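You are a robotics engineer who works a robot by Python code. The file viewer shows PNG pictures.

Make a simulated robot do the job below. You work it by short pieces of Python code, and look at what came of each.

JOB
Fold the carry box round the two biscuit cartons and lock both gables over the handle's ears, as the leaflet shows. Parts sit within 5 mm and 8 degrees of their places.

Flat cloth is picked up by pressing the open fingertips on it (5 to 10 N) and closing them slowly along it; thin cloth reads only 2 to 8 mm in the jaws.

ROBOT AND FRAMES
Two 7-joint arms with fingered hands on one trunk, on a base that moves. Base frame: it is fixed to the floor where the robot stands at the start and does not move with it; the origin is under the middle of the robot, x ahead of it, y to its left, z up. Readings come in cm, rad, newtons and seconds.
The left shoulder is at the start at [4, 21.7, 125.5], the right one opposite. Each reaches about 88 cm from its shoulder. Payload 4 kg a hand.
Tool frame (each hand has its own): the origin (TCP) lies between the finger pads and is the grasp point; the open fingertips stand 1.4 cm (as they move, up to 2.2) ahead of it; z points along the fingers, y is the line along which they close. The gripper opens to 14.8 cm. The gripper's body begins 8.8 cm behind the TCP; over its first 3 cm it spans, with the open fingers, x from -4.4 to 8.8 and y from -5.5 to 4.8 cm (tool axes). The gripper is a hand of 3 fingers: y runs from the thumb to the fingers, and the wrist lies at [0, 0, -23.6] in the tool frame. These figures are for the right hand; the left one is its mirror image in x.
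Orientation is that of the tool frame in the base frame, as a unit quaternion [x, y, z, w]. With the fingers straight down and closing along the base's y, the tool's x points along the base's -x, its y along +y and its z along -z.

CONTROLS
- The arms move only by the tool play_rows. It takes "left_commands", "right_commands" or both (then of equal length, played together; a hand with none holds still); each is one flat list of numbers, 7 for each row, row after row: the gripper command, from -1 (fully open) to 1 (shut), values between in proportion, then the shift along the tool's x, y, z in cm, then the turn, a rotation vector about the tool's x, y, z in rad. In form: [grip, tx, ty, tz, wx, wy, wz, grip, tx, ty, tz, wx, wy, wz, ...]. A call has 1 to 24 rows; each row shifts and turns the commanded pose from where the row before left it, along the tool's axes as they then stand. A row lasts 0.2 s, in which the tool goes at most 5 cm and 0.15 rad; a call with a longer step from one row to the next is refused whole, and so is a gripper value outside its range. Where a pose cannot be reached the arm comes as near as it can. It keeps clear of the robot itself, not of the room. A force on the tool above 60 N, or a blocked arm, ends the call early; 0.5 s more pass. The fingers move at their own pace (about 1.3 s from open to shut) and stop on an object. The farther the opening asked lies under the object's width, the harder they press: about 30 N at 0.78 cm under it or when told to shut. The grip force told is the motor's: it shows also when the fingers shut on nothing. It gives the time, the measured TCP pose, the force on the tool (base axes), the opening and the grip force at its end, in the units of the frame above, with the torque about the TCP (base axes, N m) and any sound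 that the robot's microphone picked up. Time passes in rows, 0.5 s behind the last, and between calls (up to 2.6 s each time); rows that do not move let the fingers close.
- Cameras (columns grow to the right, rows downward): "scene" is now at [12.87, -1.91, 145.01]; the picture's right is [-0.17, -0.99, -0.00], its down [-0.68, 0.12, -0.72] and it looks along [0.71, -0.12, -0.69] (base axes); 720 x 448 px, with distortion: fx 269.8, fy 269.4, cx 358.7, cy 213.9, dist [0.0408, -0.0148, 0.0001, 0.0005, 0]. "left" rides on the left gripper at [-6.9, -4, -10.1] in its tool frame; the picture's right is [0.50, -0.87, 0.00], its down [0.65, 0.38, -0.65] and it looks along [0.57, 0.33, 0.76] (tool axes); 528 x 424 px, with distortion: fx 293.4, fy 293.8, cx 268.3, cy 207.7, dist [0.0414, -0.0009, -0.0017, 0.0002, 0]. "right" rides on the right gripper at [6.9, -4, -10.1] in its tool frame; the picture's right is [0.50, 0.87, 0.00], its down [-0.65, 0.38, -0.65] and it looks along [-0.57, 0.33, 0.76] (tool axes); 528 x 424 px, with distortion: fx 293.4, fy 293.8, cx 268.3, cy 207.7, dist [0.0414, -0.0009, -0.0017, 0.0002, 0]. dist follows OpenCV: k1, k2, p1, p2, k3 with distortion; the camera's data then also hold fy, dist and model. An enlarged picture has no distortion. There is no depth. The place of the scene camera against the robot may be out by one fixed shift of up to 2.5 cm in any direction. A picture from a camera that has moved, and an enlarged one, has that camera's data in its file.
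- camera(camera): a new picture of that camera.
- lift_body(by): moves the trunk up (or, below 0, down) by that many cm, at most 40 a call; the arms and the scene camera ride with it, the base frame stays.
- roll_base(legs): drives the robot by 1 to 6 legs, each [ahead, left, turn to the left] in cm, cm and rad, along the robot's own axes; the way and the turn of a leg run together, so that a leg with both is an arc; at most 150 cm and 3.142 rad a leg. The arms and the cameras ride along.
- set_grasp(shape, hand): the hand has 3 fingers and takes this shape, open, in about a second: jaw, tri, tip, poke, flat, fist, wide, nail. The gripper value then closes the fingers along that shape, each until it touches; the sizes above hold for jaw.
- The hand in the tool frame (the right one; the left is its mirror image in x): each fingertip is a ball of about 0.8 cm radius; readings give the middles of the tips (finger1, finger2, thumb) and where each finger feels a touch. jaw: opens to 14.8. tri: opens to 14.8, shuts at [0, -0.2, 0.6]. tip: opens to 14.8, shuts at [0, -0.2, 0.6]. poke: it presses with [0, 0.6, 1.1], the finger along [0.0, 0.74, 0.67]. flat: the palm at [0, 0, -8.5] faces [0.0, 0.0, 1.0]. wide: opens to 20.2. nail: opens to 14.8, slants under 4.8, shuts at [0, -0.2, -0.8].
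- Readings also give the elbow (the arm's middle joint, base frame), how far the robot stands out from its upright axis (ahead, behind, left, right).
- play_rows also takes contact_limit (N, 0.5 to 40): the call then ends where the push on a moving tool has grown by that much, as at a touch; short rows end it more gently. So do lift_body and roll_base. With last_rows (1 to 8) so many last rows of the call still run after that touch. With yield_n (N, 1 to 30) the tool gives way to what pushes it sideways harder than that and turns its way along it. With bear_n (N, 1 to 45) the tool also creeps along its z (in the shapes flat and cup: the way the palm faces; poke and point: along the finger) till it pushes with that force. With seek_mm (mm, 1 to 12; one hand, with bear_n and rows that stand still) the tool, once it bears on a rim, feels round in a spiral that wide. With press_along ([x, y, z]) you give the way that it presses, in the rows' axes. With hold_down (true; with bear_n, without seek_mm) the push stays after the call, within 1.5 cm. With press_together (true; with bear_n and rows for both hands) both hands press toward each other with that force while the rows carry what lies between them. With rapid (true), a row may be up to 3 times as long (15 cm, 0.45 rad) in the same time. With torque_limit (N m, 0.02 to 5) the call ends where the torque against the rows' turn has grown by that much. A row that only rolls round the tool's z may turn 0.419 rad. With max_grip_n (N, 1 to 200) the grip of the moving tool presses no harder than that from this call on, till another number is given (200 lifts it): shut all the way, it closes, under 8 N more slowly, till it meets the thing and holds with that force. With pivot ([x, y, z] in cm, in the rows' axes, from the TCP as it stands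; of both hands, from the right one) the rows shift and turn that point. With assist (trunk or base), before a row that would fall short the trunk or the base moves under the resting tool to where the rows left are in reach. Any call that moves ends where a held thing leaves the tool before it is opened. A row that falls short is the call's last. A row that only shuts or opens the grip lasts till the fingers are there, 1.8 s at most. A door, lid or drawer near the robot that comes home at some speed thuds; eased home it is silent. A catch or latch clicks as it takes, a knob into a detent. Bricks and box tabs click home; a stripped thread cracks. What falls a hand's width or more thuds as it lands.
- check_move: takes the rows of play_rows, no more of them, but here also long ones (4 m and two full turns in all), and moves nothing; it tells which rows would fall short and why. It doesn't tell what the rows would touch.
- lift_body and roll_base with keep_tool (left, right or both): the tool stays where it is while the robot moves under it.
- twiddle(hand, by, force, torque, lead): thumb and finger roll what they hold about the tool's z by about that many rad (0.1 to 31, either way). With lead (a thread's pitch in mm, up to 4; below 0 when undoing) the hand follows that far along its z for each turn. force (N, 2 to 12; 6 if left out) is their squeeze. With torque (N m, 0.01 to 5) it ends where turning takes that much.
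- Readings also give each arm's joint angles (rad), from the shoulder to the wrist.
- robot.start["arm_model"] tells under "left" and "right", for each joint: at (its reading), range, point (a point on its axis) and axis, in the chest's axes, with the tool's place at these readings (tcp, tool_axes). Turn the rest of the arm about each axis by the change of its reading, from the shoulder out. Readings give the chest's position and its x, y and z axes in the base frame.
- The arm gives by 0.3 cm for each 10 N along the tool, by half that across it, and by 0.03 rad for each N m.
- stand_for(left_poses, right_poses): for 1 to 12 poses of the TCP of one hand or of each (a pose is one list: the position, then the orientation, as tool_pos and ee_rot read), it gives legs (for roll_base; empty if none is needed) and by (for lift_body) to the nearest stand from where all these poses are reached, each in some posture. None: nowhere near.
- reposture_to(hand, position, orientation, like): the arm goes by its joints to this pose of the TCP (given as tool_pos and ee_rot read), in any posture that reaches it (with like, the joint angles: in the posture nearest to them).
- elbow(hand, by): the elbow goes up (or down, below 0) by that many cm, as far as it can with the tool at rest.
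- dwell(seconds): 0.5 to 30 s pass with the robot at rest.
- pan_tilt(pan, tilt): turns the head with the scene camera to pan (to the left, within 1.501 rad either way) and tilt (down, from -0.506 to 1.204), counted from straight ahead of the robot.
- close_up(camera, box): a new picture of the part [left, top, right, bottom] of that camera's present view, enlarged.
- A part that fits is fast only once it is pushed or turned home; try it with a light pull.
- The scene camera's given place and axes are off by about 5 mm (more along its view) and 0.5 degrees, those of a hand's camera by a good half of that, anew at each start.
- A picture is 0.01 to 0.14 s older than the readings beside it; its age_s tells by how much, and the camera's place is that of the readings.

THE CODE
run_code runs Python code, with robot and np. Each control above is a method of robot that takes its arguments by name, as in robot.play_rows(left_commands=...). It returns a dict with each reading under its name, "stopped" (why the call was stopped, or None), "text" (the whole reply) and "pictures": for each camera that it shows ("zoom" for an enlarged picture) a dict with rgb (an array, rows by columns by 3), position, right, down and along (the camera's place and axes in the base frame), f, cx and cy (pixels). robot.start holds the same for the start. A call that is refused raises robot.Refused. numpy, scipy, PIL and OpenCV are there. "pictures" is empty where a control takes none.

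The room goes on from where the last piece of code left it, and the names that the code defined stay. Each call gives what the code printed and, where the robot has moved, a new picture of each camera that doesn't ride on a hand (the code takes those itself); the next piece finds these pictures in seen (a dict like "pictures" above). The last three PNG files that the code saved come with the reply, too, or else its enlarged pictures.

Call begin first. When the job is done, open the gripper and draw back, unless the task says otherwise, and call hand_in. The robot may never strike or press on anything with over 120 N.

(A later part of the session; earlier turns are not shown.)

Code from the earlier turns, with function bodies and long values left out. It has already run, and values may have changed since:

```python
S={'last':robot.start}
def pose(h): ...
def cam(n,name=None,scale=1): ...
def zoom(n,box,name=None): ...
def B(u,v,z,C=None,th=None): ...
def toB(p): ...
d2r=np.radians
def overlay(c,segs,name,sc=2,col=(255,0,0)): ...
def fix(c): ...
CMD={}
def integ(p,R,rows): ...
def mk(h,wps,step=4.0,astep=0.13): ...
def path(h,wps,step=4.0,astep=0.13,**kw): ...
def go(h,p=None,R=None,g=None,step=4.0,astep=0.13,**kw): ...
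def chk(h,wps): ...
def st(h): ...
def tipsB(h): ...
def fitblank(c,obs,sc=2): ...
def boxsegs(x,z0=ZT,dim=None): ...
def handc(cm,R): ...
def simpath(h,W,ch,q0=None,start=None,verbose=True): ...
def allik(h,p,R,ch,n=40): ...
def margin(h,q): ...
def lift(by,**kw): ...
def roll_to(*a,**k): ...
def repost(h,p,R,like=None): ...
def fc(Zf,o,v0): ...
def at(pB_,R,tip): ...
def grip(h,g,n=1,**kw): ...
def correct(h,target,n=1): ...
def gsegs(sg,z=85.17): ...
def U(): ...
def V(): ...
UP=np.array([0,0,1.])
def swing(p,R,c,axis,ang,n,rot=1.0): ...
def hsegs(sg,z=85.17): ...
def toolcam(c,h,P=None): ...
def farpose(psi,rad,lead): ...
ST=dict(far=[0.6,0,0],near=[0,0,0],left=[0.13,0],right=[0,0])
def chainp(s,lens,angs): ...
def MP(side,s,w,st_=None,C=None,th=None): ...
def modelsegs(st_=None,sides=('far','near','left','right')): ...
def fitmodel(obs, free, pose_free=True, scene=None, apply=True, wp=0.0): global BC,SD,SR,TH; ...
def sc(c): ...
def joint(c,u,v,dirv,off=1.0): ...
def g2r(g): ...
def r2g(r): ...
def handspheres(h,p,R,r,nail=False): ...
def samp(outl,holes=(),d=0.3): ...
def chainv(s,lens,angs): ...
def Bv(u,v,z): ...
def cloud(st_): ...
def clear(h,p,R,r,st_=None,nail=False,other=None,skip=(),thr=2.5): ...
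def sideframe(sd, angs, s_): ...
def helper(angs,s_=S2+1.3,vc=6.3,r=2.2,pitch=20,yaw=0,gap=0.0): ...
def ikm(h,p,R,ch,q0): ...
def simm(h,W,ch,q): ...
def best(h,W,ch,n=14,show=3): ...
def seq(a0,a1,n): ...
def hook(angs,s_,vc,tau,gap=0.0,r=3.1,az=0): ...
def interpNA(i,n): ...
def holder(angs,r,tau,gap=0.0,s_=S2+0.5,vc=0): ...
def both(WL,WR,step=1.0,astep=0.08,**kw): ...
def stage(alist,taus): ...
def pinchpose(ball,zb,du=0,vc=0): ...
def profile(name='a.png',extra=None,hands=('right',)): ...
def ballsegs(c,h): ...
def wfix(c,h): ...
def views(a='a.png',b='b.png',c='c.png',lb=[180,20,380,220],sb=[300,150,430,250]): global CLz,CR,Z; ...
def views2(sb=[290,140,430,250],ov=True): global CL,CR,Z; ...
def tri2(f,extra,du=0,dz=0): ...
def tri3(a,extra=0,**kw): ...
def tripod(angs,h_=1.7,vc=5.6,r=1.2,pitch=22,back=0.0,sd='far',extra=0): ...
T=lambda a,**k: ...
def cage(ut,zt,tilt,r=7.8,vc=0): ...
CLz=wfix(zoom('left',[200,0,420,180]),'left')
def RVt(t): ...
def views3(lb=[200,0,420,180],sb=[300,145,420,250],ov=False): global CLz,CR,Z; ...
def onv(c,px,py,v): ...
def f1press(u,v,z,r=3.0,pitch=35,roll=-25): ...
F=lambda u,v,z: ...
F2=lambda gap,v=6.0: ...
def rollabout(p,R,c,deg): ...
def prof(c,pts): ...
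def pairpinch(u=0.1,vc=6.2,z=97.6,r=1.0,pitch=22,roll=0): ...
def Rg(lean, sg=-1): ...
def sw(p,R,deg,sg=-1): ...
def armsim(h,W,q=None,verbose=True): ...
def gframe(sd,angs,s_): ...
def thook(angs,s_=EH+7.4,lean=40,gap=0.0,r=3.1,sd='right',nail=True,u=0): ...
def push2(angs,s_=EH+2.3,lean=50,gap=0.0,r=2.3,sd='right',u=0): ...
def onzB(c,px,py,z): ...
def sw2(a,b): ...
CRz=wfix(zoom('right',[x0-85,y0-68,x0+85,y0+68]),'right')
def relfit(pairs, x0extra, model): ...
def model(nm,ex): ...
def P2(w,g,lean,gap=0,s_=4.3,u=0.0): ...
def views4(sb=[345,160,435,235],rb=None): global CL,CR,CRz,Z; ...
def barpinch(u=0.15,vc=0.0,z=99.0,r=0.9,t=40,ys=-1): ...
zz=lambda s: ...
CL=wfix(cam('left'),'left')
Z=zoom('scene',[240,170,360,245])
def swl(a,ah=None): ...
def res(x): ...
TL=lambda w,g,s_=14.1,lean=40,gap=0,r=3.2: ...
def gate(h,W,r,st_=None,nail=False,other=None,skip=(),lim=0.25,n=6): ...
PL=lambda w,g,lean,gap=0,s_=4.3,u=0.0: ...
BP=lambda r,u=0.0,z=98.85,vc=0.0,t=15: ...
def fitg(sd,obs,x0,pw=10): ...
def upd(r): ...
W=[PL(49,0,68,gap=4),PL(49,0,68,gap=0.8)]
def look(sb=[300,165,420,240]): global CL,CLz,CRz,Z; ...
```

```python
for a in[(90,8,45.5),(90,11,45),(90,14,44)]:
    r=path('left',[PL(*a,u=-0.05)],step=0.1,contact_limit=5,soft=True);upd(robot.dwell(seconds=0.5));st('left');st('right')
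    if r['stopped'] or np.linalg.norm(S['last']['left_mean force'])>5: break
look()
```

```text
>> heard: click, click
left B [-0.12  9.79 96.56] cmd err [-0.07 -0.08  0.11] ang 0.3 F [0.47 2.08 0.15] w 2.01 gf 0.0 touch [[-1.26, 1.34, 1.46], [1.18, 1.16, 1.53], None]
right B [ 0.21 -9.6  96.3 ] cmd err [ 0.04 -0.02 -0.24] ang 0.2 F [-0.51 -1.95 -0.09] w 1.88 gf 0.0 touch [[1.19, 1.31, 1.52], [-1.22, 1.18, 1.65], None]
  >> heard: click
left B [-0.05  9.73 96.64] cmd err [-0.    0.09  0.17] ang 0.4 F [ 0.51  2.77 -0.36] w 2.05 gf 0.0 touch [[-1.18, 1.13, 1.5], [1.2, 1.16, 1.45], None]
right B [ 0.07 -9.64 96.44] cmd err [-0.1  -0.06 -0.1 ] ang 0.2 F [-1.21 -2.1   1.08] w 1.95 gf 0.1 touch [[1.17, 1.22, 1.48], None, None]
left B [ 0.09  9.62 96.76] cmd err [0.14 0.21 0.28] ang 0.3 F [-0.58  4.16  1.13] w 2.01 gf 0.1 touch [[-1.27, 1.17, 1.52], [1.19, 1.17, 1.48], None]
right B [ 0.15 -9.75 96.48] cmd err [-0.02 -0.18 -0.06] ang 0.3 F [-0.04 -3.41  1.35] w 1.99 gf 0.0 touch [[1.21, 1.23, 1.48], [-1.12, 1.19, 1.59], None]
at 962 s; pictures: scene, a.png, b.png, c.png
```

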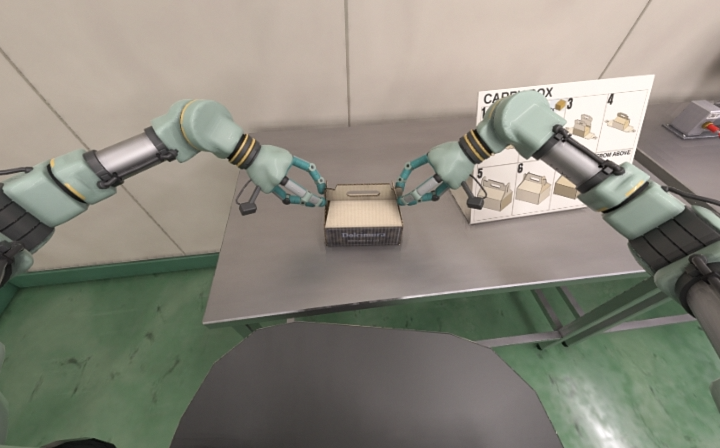

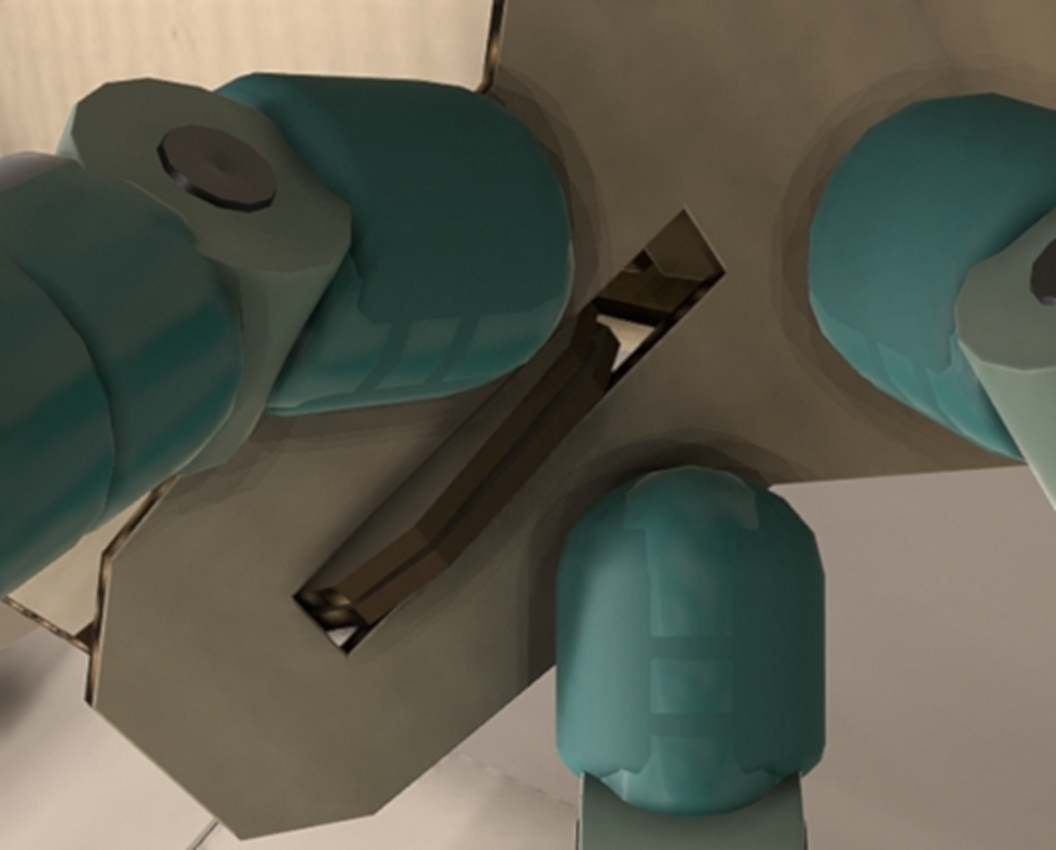

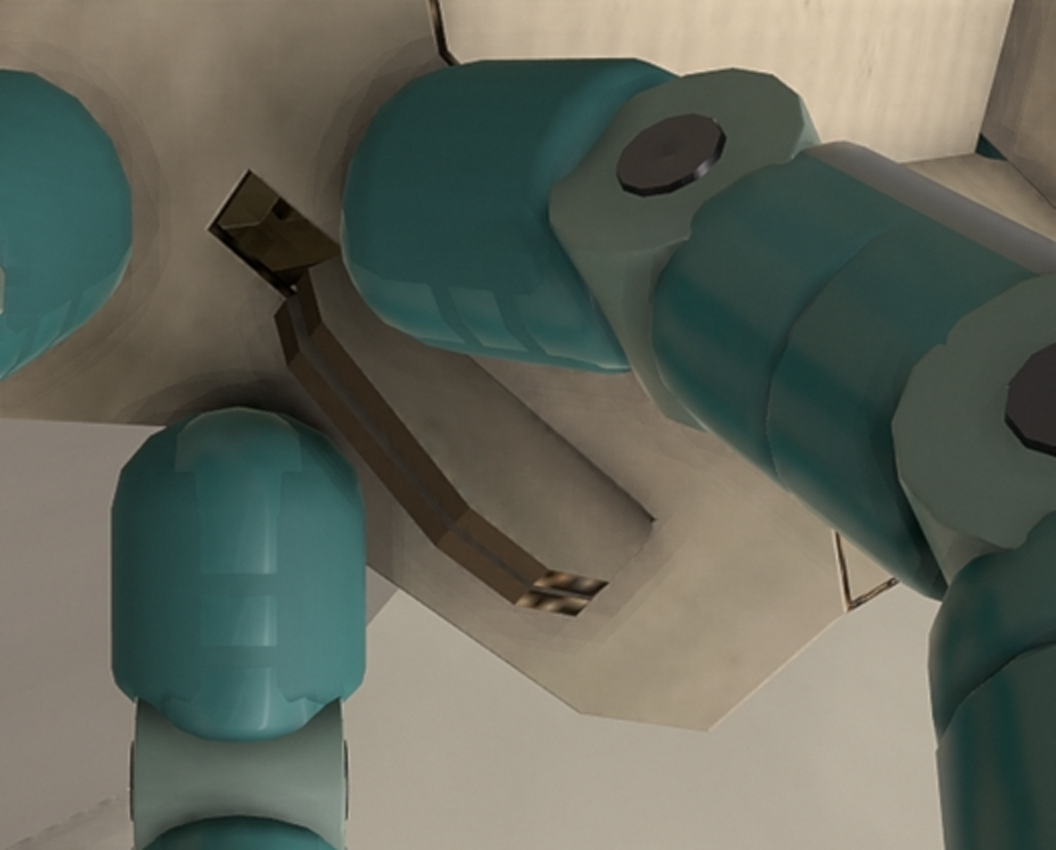

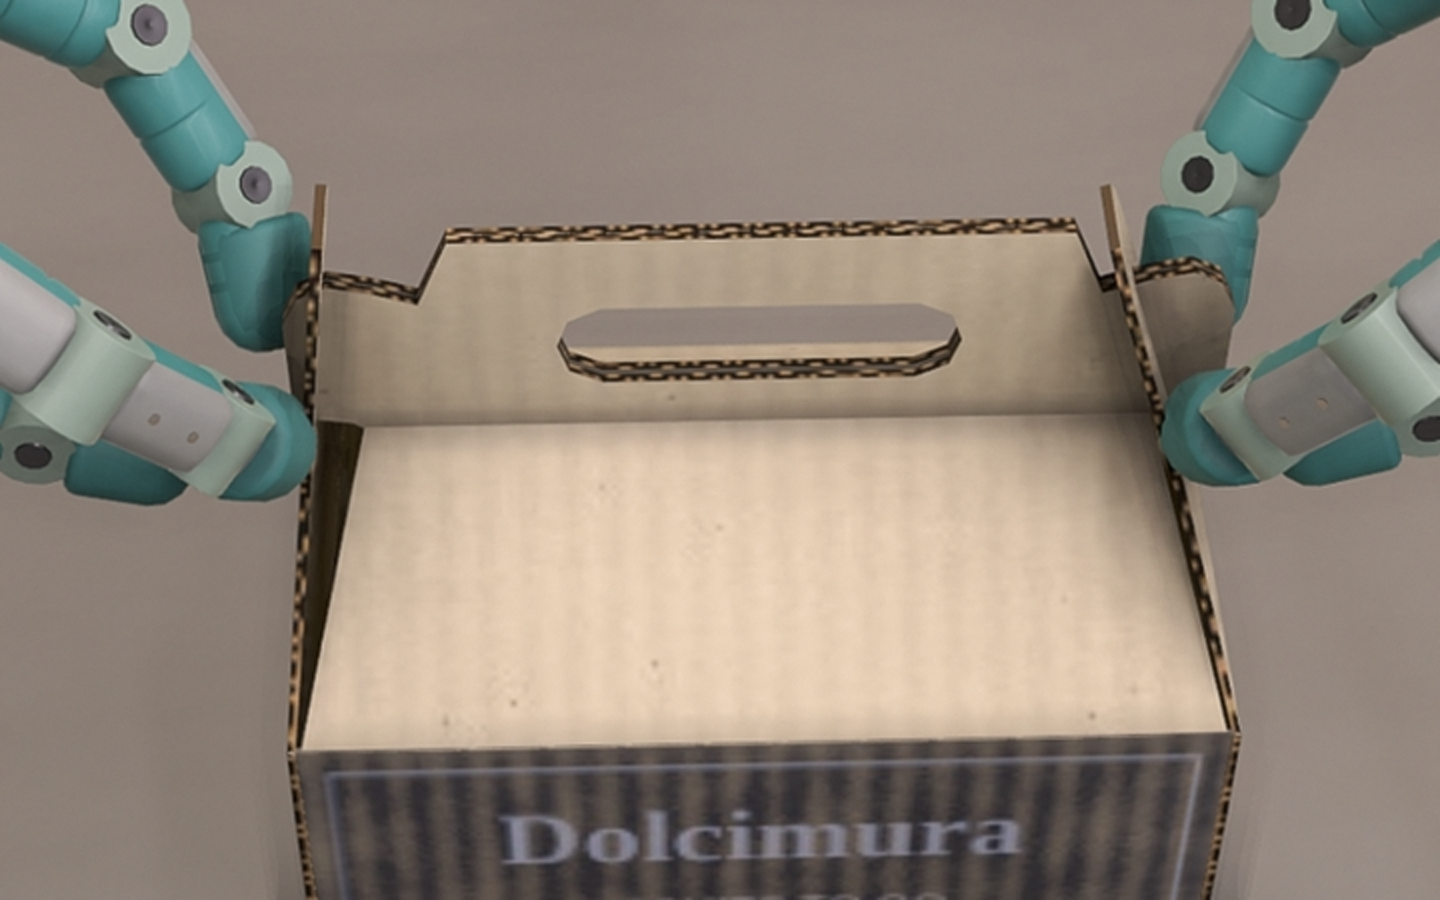

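```python
BC=B(0,-0.68,85.2);ST['right']=[d2r(90),d2r(21.5)];ST['left']=[d2r(90),d2r(6)]
p,R=CMD['left'];print(toB(p),toB(PL(90,6,44)[0]))
for i in range(8):
    r=go('left',CMD['left'][0]-V()*0.15,R,step=0.075,soft=True);upd(robot.dwell(seconds=0.5))
    F=np.array(S['last']['left_mean force']);print(i,toB(pose('left')[0]),F,toB(pose('right')[0]),np.array(S['last']['right_mean force']))
    if r['stopped'] or np.linalg.norm(F)>8.5 or (i>0 and np.linalg.norm(F)<np.linalg.norm(Fp)-1): break
    Fp=F
look()
```

```text
[-0.05 10.09 96.48] [ 0.   10.02 96.46]
0 [ 0.03 10.23 96.81] [0.19 6.01 0.82] [ 0.26 -9.09 96.43] [-0.96 -4.67  1.72]
1 [-0.   10.09 96.83] [0.43 6.43 0.65] [ 0.29 -9.12 96.41] [-0.06 -5.42  1.51]
2 [ 0.04  9.91 96.74] [0.9  7.1  0.98] [ 0.13 -9.16 96.43] [ 0.36 -6.52  1.43]
3 [-0.    9.9  96.73] [0.24 8.34 2.32] [ 0.12 -9.17 96.41] [-0.36 -6.18  0.88]
at 968 s; pictures: scene, a.png, b.png, c.png
```

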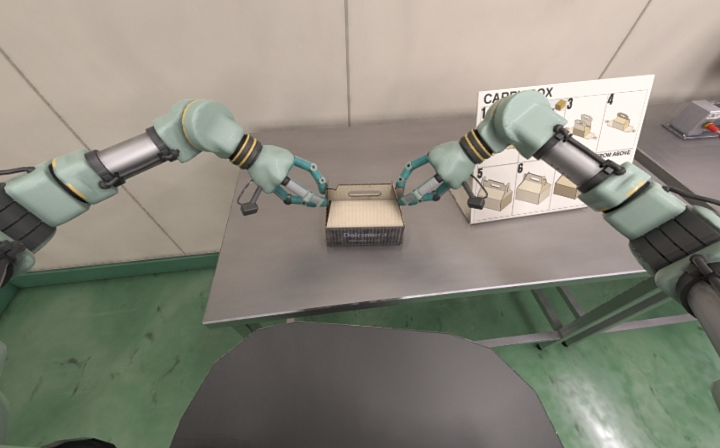

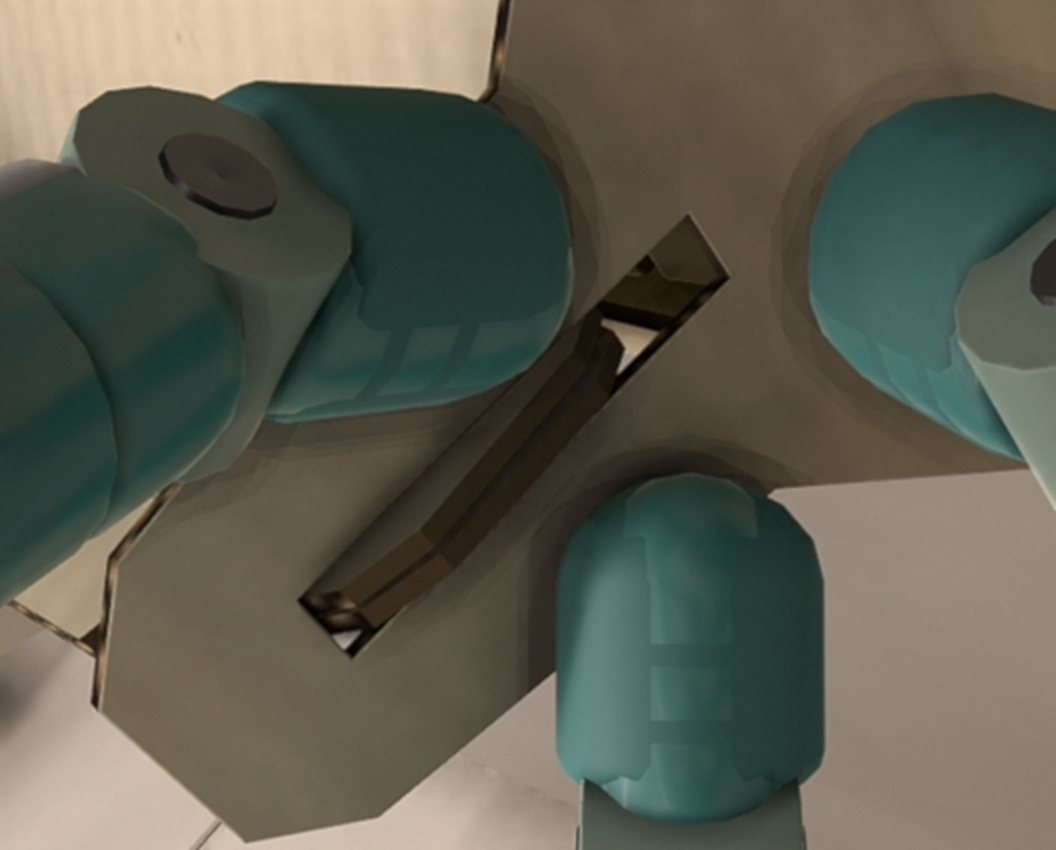

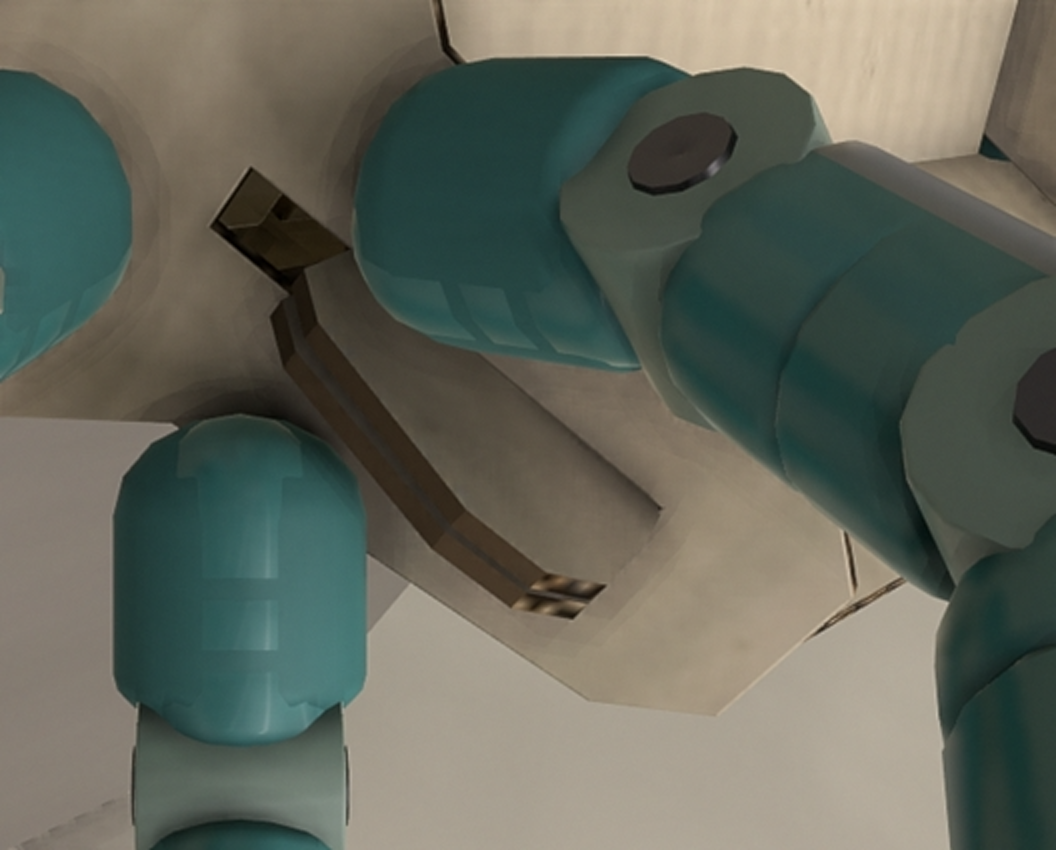

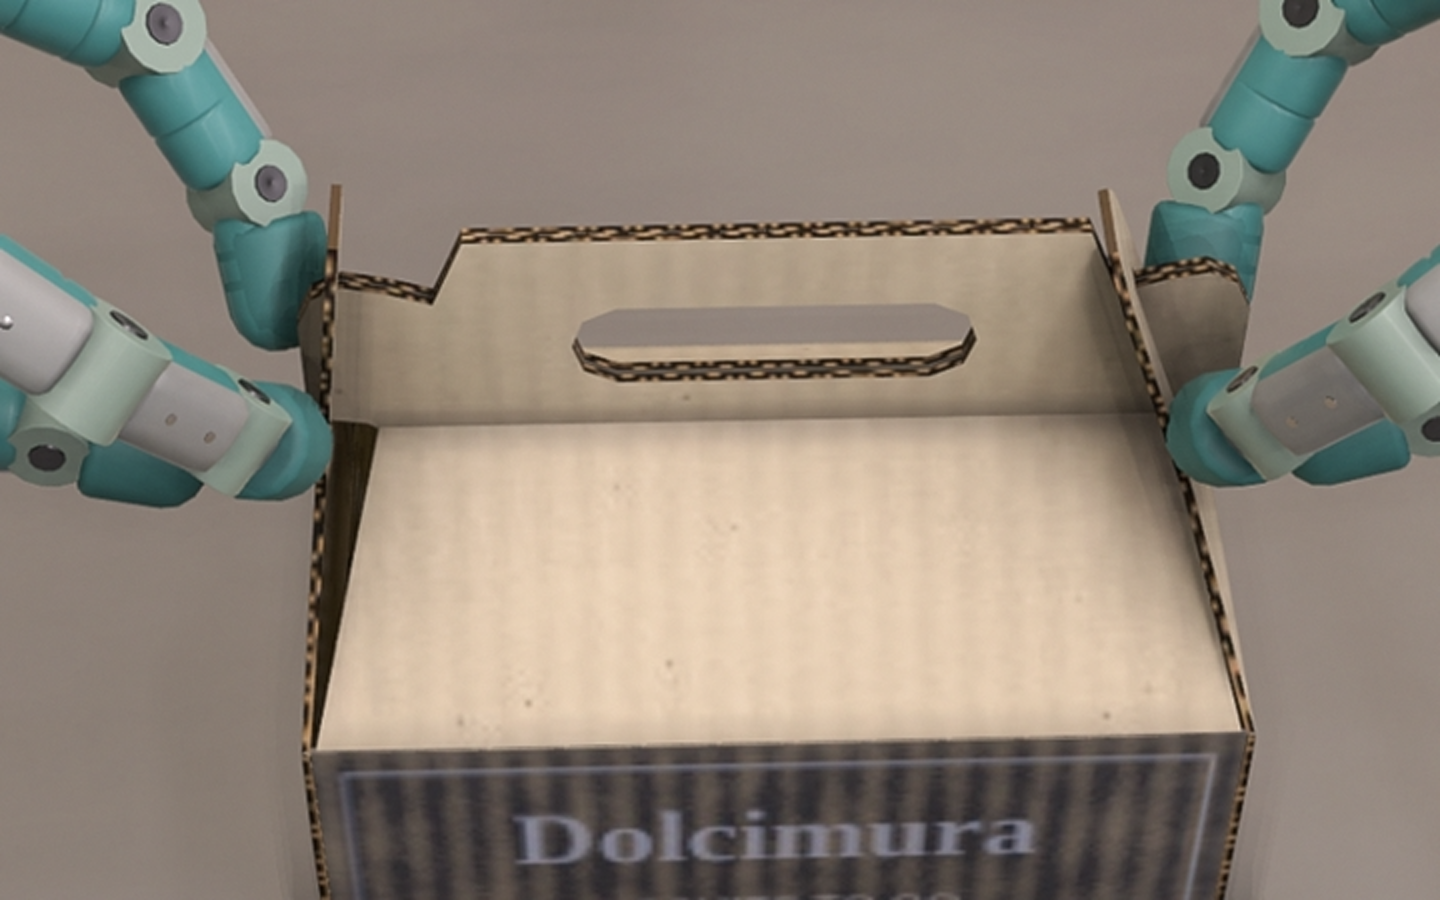

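```python
BC=B(0,-0.25,85.2)
def rep():
    upd(robot.dwell(seconds=0.5));L=S['last']
    print('L',toB(pose('left')[0]),np.array(L['left_mean force']),'R',toB(pose('right')[0]),np.array(L['right_mean force']),'w',L['right_grip_width'],'gf',L['right_grip_force'],L['right_touch'])
go('left',CMD['left'][0]+V()*0.55,CMD['left'][1],step=0.1,soft=True);rep()
print(tipsB('right'))
p,R=CMD['right']
r=go('right',p+R.apply([0,0.25,0]),R,g=1,step=0.06,max_grip_n=7,soft=True)
grip('right',1,4,soft=True);rep();print(tipsB('right'))
look()
```

```text
L [ 0.14 10.34 96.73] [0.51 3.71 0.49] R [ 0.11 -8.92 96.42] [-0.27 -5.32  1.39] w 1.95 gf 0.0 [[1.18, 1.36, 1.5], [-1.26, 1.26, 1.46], None]
[[-1.53 -7.83 96.55]
 [ 1.74 -7.85 96.57]
 [ 0.14 -9.94 94.78]]
L [ 0.08 10.31 96.7 ] [0.14 1.13 0.48] R [ 0.14 -8.57 96.76] [-0.28 -2.05  0.03] w 0.17 gf 7.3 [[0.22, 0.3, 0.63], [-0.28, 0.24, 0.54], [0.01, 0.1, 0.54]]
[[-0.64 -8.07 96.52]
 [ 0.97 -8.05 96.57]
 [ 0.13 -8.57 96.14]]
at 974 s; pictures: scene, a.png, b.png, c.png
```

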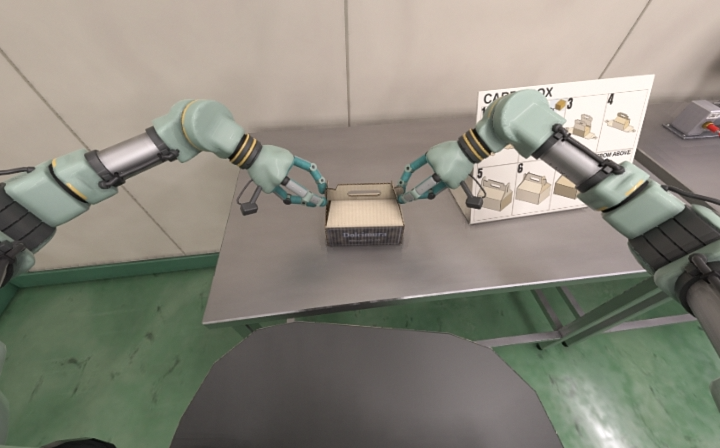

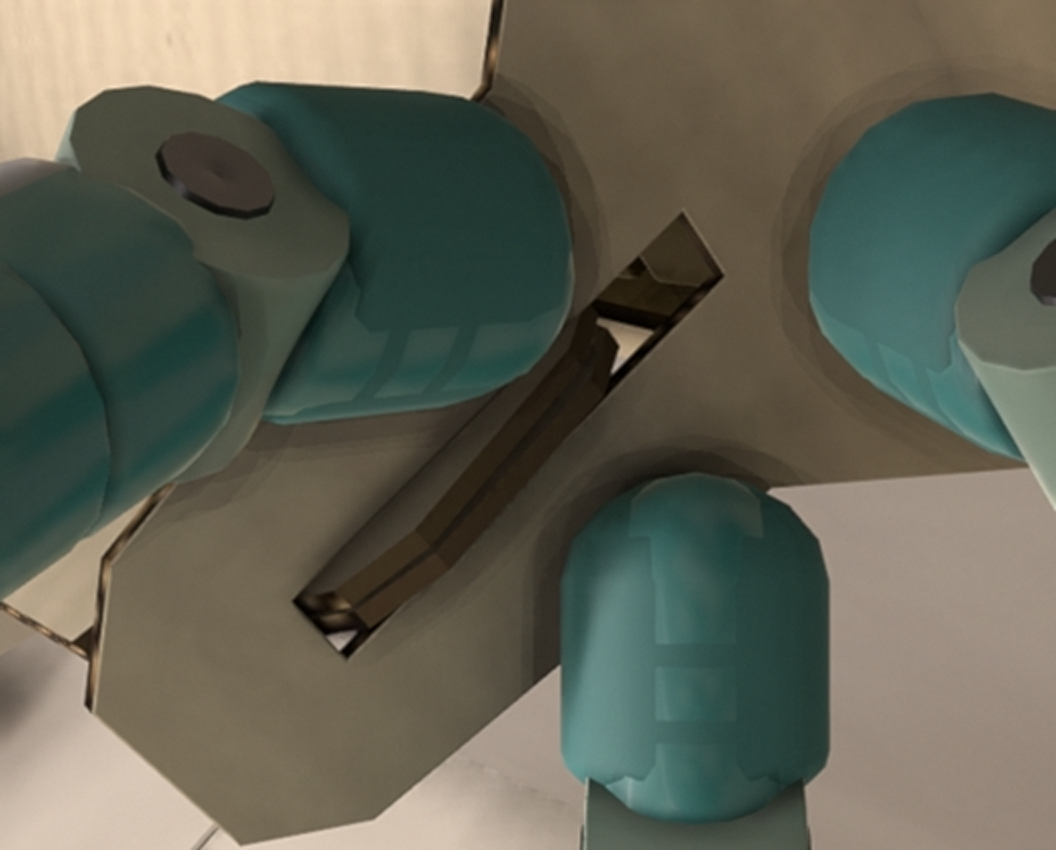

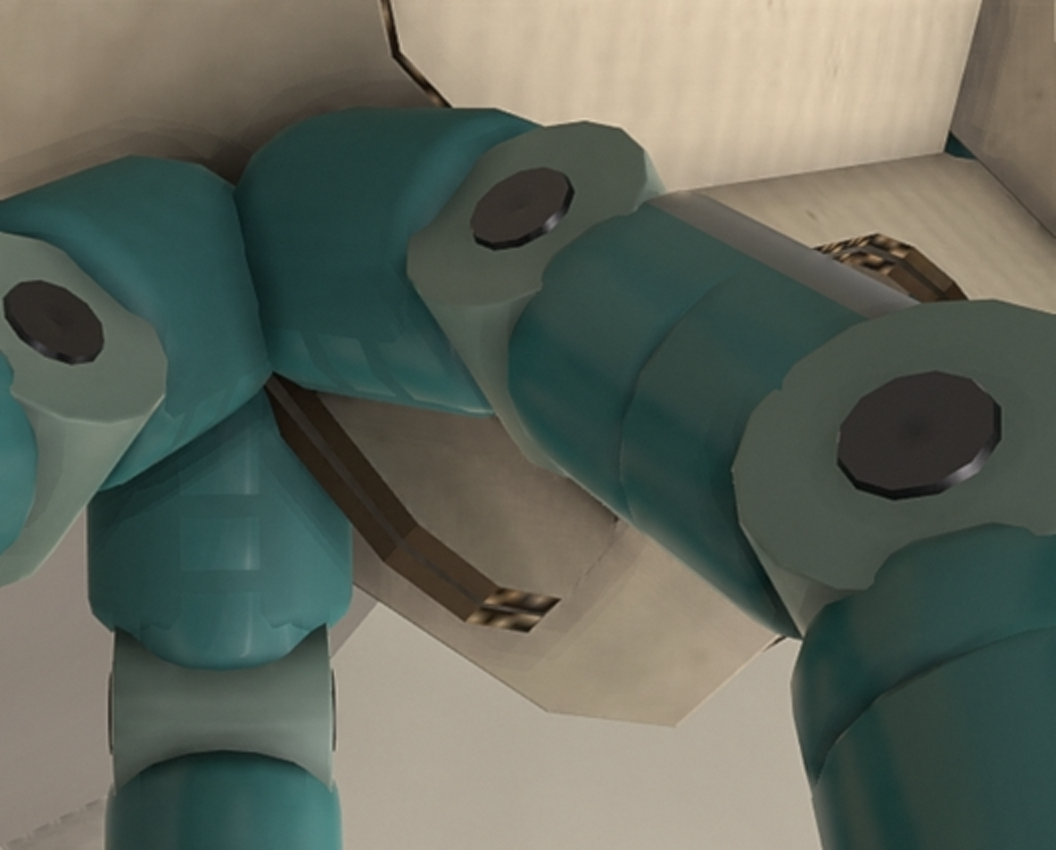

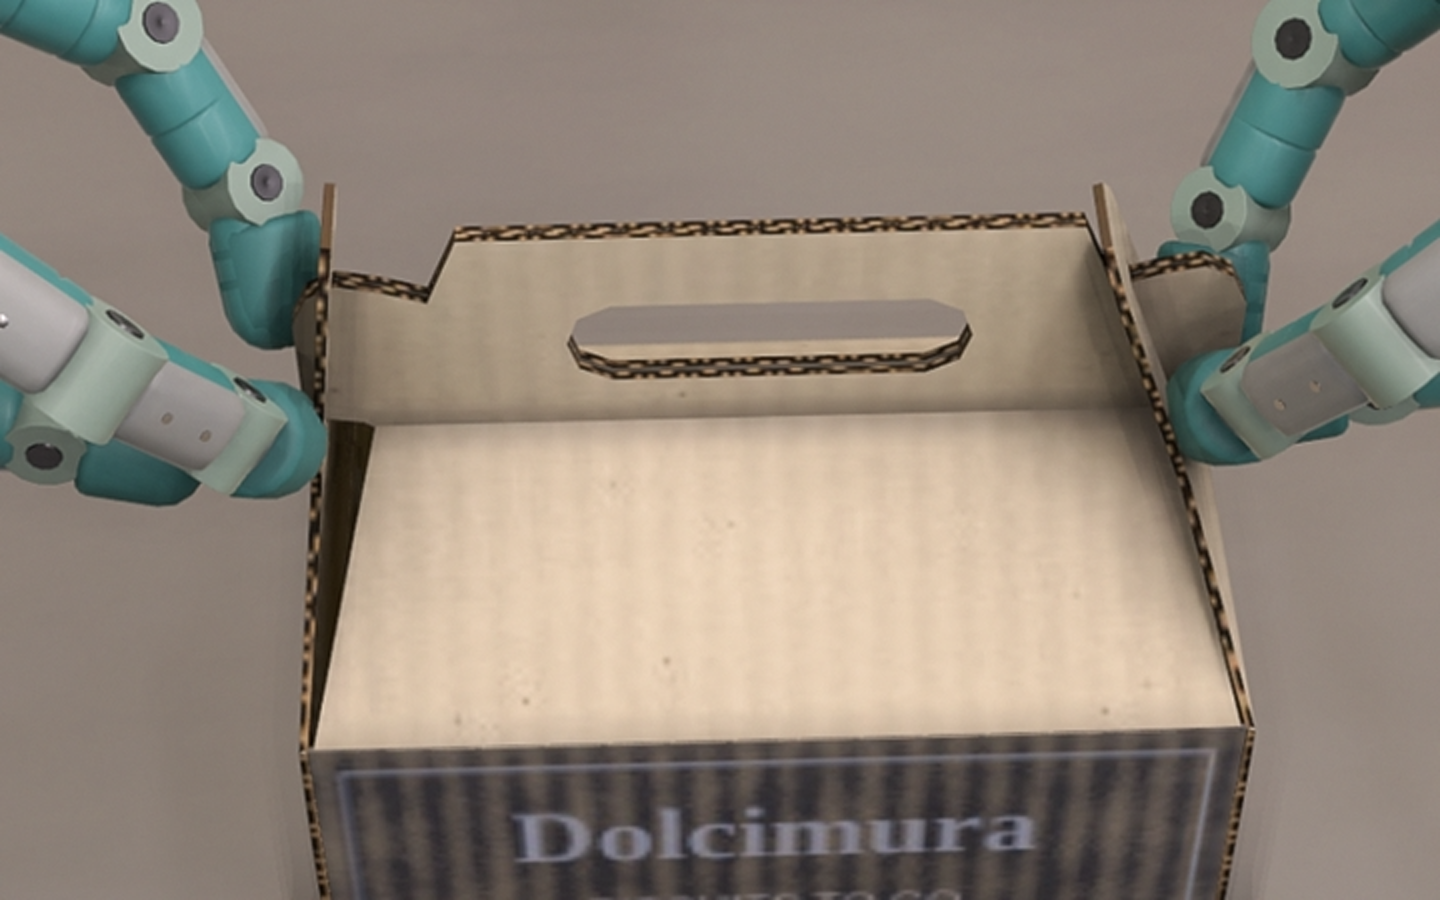

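```python
grip('right',1,3,max_grip_n=12,soft=True);rep()
for i in range(7):
    r=go('right',CMD['right'][0]-UP*0.1,CMD['right'][1],step=0.1,soft=True);rep()
    if r['stopped'] or S['last']['right_mean force'][2]>4: break
for i in range(4):
    r=go('left',CMD['left'][0]-V()*0.15,CMD['left'][1],step=0.075,soft=True);rep()
    if r['stopped'] or np.linalg.norm(S['last']['left_mean force'])>5: break
look()
```

```text
L [ 0.09 10.32 96.71] [-0.11  1.09  0.51] R [ 0.14 -8.54 96.74] [ 0.07 -1.38 -0.57] w 0.26 gf 11.8 [[0.19, 0.31, 0.54], [-0.18, 0.29, 0.49], [0.01, 0.04, 0.42]]
L [ 0.09 10.31 96.71] [0.47 1.29 0.63] R [ 0.08 -8.67 96.66] [ 0.03 -1.53 -0.03] w 0.26 gf 12.2 [[0.12, 0.29, 0.48], [-0.18, 0.4, 0.48], [0.04, 0.03, 0.53]]
L [ 0.08 10.3  96.71] [0.45 0.68 0.36] R [ 0.06 -8.56 96.36] [-0.04 -1.58 -0.33] w 0.26 gf 12.4 [[0.15, 0.37, 0.53], [-0.17, 0.34, 0.5], [-0.01, 0.02, 0.52]]
L [ 0.08 10.32 96.7 ] [0.09 1.05 0.33] R [ 0.08 -8.35 96.38] [-0.53 -1.85  0.17] w 0.26 gf 12.1 [[0.17, 0.26, 0.47], [-0.19, 0.27, 0.43], [0.01, 0.16, 0.52]]
L [ 0.05 10.32 96.73] [-0.11  1.45  0.94] R [ 0.1  -8.36 96.34] [-0.52 -1.88  2.22] w 0.26 gf 12.0 [[0.23, 0.29, 0.56], [-0.19, 0.28, 0.33], [-0.06, 0.23, 0.5]]
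L [ 0.07 10.32 96.71] [-0.09  1.71  1.09] R [ 0.05 -8.6  96.37] [-0.81 -1.47  3.06] w 0.25 gf 11.7 [[0.15, 0.35, 0.47], [-0.24, 0.26, 0.39], [0.03, 0.18, 0.47]]
L [ 0.06 10.31 96.7 ] [0.64 1.44 0.21] R [ 0.07 -8.6  96.34] [-0.85 -1.54  4.17] w 0.28 gf 12.1 [[0.18, 0.3, 0.5], [-0.23, 0.34, 0.35], [0.03, 0.25, 0.45]]
L [ 0.04 10.16 96.69] [0.13 1.69 0.49] R [ 0.08 -8.6  96.34] [-0.27 -1.51  4.32] w 0.2 gf 12.4 [[0.22, 0.33, 0.53], [-0.2, 0.23, 0.42], [-0.04, 0.18, 0.53]]
L [-0.14 10.16 96.85] [-0.16  4.61  1.23] R [ 0.08 -8.61 96.34] [-0.59 -2.7   4.18] w 0.3 gf 12.0 [[0.24, 0.25, 0.54], [-0.13, 0.31, 0.39], [0.0, 0.15, 0.51]]
L [ 0.   10.22 96.77] [-0.07  6.39  2.08] R [ 0.1  -8.64 96.34] [ 0.1  -3.7   4.19] w 0.3 gf 12.6 [[0.2, 0.32, 0.54], [-0.12, 0.3, 0.38], [0.01, 0.22, 0.53]]
at 985 s; pictures: scene, a.png, b.png, c.png
```

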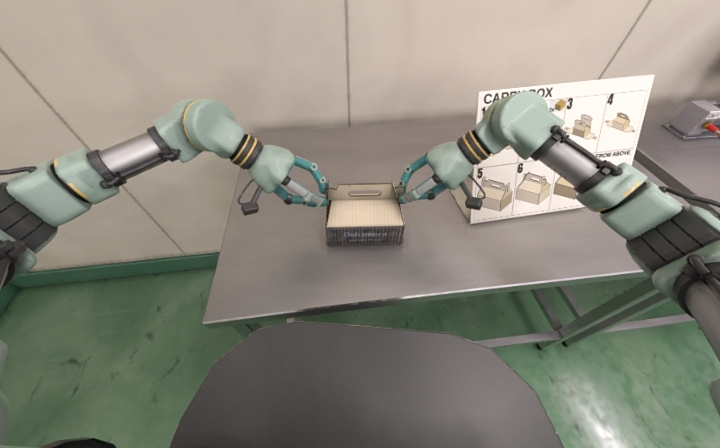

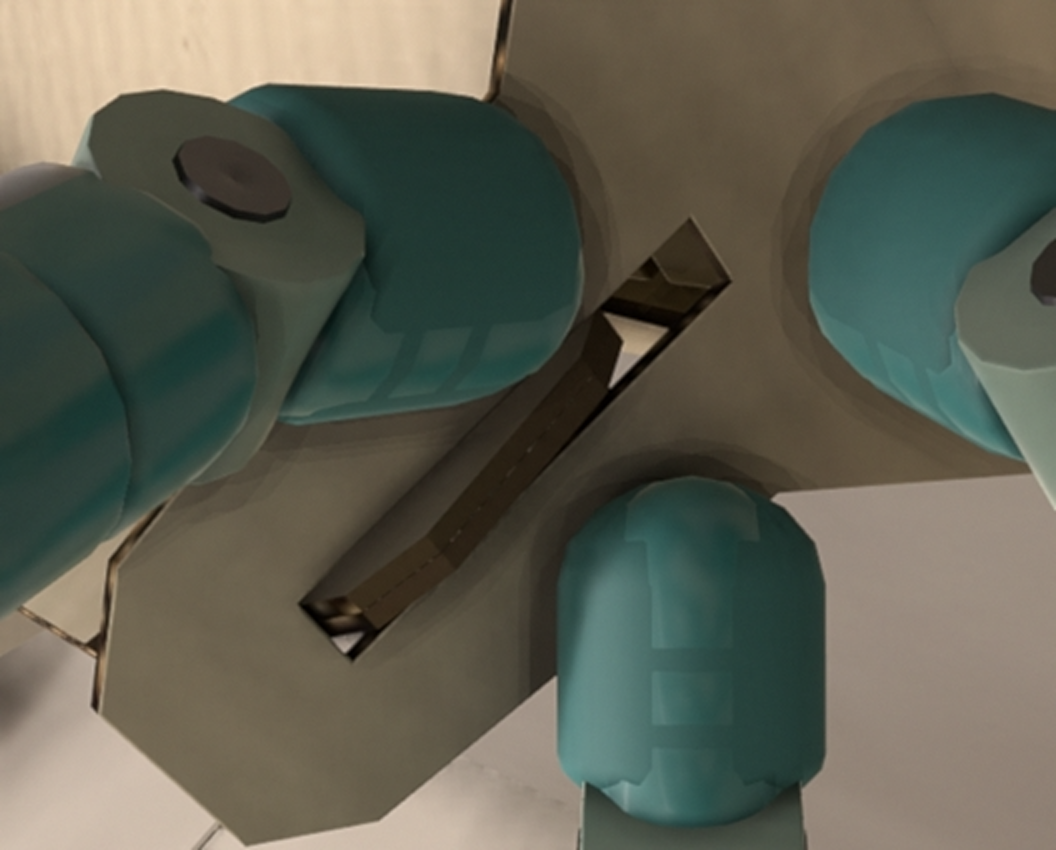

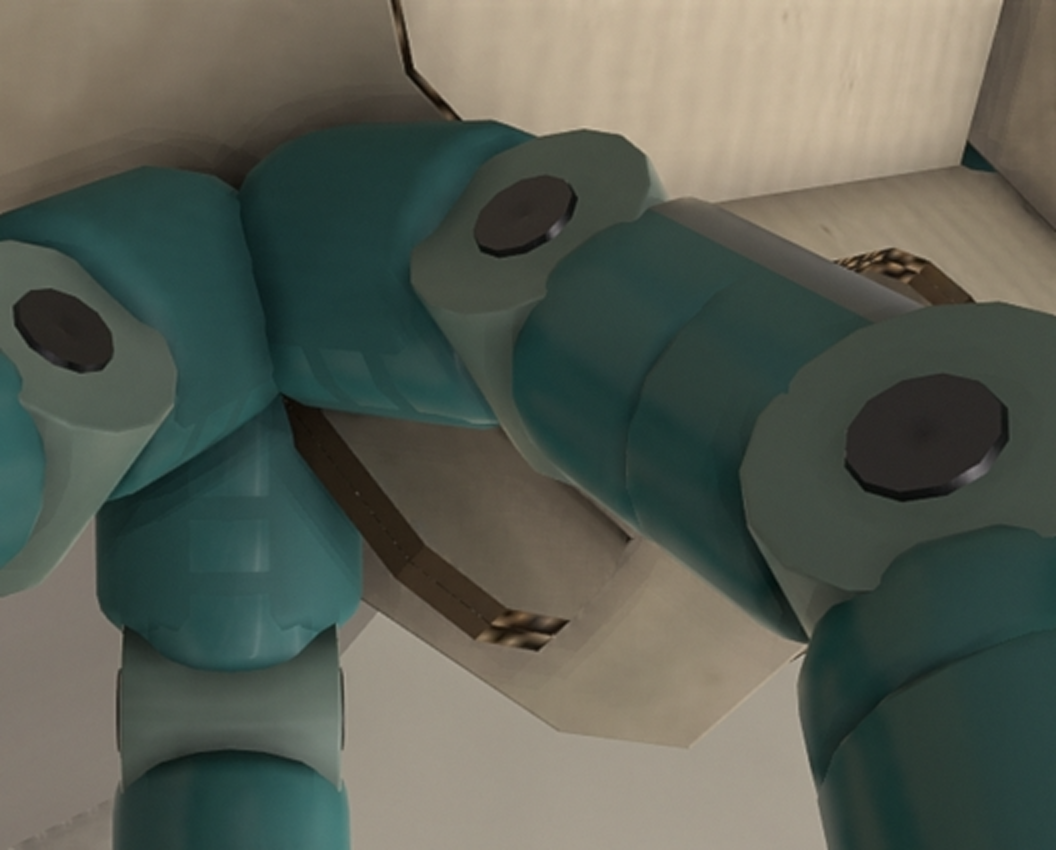

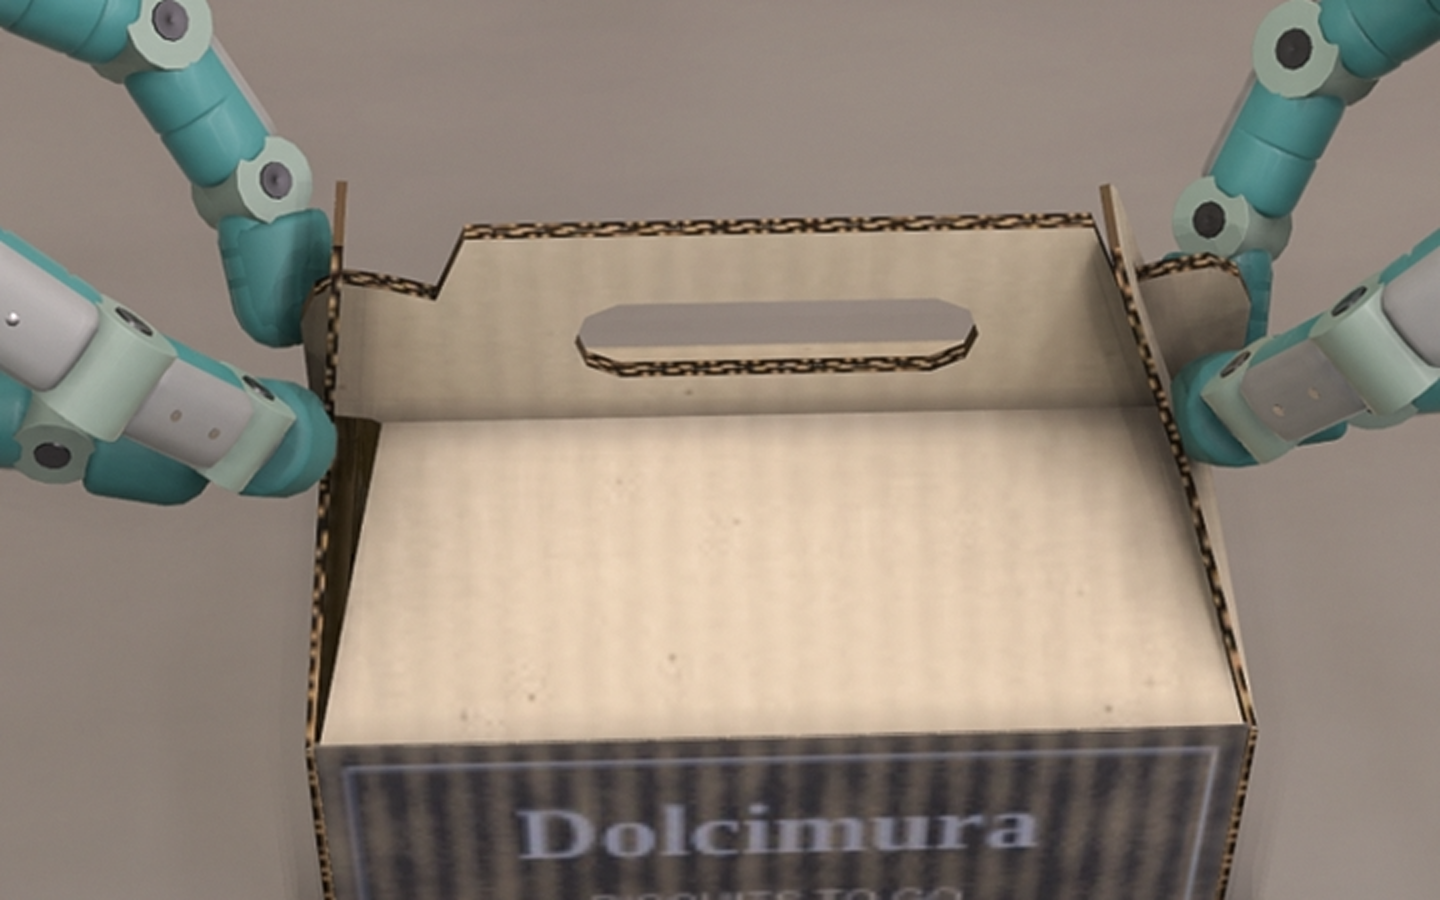

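```python
a=zoom('left',[175,185,263,256],'a.png')
b=zoom('scene',[312,172,352,197],'b.png')
CL=wfix(cam('left'),'left');overlay(CL,[],'c.png')
print(tipsB('left'),S['last']['left_touch'])
```

```text
[[-1.5   9.17 96.96]
 [ 1.63  9.15 96.98]
 [ 0.01 11.1  95.12]] [[-1.16, 1.17, 1.52], [1.25, 1.3, 1.53], None]
at 985 s; pictures: a.png, b.png, c.png
```

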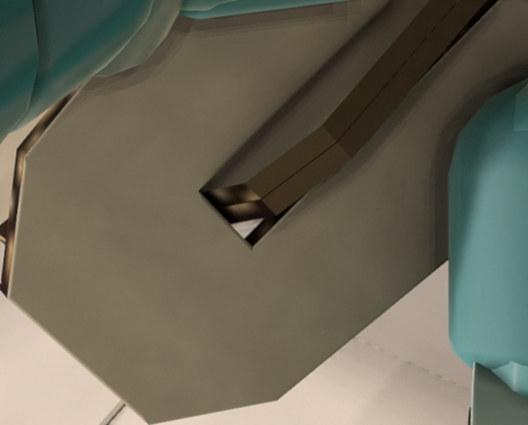

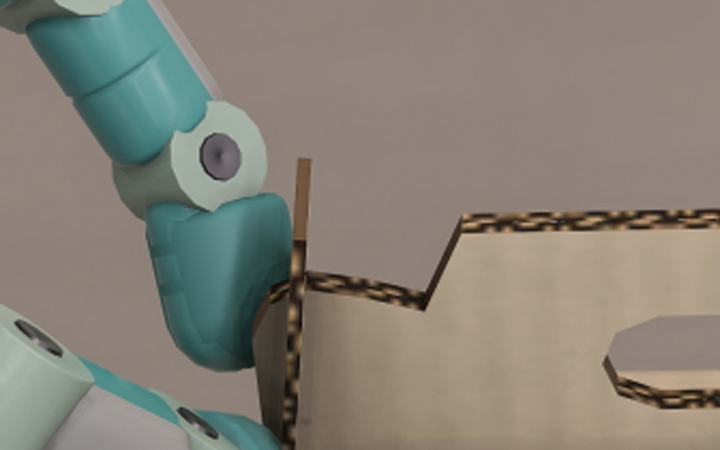

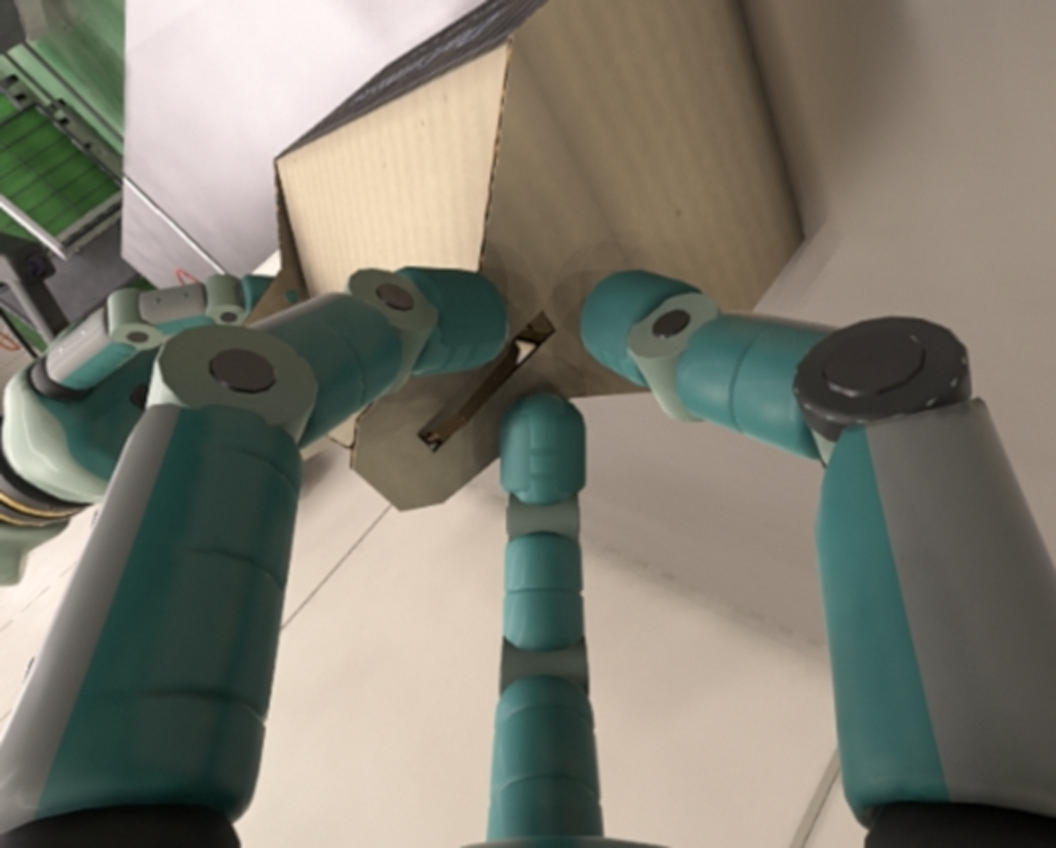

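```python
go('left',CMD['left'][0]+V()*0.33,CMD['left'][1],step=0.11,soft=True)
grip('right',1,3,max_grip_n=18,soft=True);rep()
for i in range(8):
    r=go('right',CMD['right'][0]-UP*0.1,CMD['right'][1],step=0.1,soft=True);rep()
    if r['stopped'] or S['last']['right_mean force'][2]>8 or pose('right')[0][2]<96.12: break
for i in range(5):
    r=go('left',CMD['left'][0]-V()*0.15,CMD['left'][1],step=0.075,soft=True);rep()
    if r['stopped'] or np.linalg.norm(S['last']['left_mean force'])>6: break
look()
```

```text
L [-0.06 10.18 96.64] [0.91 3.02 1.14] R [ 0.17 -8.57 96.32] [ 0.18 -3.15  3.89] w 0.29 gf 17.5 [[0.18, 0.32, 0.4], [-0.23, 0.35, 0.39], [-0.06, 0.28, 0.45]]
L [-0.03 10.2  96.68] [0.26 1.71 0.88] R [ 0.23 -8.61 96.23] [ 0.72 -1.9   6.01] w 0.29 gf 17.8 [[0.14, 0.28, 0.44], [-0.21, 0.41, 0.43], [0.05, 0.21, 0.44]]
L [-0.04 10.18 96.69] [-0.16  1.79  0.25] R [ 0.23 -8.6  96.21] [ 0.71 -2.86  7.11] w 0.3 gf 18.0 [[0.16, 0.31, 0.36], [-0.2, 0.28, 0.41], [-0.05, 0.18, 0.57]]
L [-0.06 10.18 96.7 ] [0.12 1.11 0.37] R [ 0.24 -8.61 96.19] [ 0.18 -1.75  8.61] w 0.3 gf 18.2 [[0.14, 0.28, 0.42], [-0.17, 0.37, 0.41], [0.07, 0.15, 0.43]]
L [-0.15 10.17 96.71] [-0.12  2.13  0.7 ] R [ 0.17 -8.65 96.15] [ 0.71 -2.07  8.24] w 0.26 gf 18.1 [[0.19, 0.35, 0.39], [-0.16, 0.34, 0.43], [-0.05, 0.21, 0.45]]
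L [-0.19 10.01 96.57] [-0.07  3.95  0.35] R [ 0.16 -8.65 96.14] [ 0.07 -2.68  7.6 ] w 0.26 gf 17.7 [[0.18, 0.33, 0.43], [-0.2, 0.32, 0.36], [-0.07, 0.19, 0.46]]
L [-0.01 10.07 96.61] [0.07 6.78 0.17] R [ 0.07 -8.71 96.18] [-0.32 -4.56  7.83] w 0.26 gf 17.8 [[0.21, 0.29, 0.33], [-0.11, 0.31, 0.43], [0.01, 0.21, 0.35]]
at 995 s; pictures: scene, a.png, b.png, c.png
```

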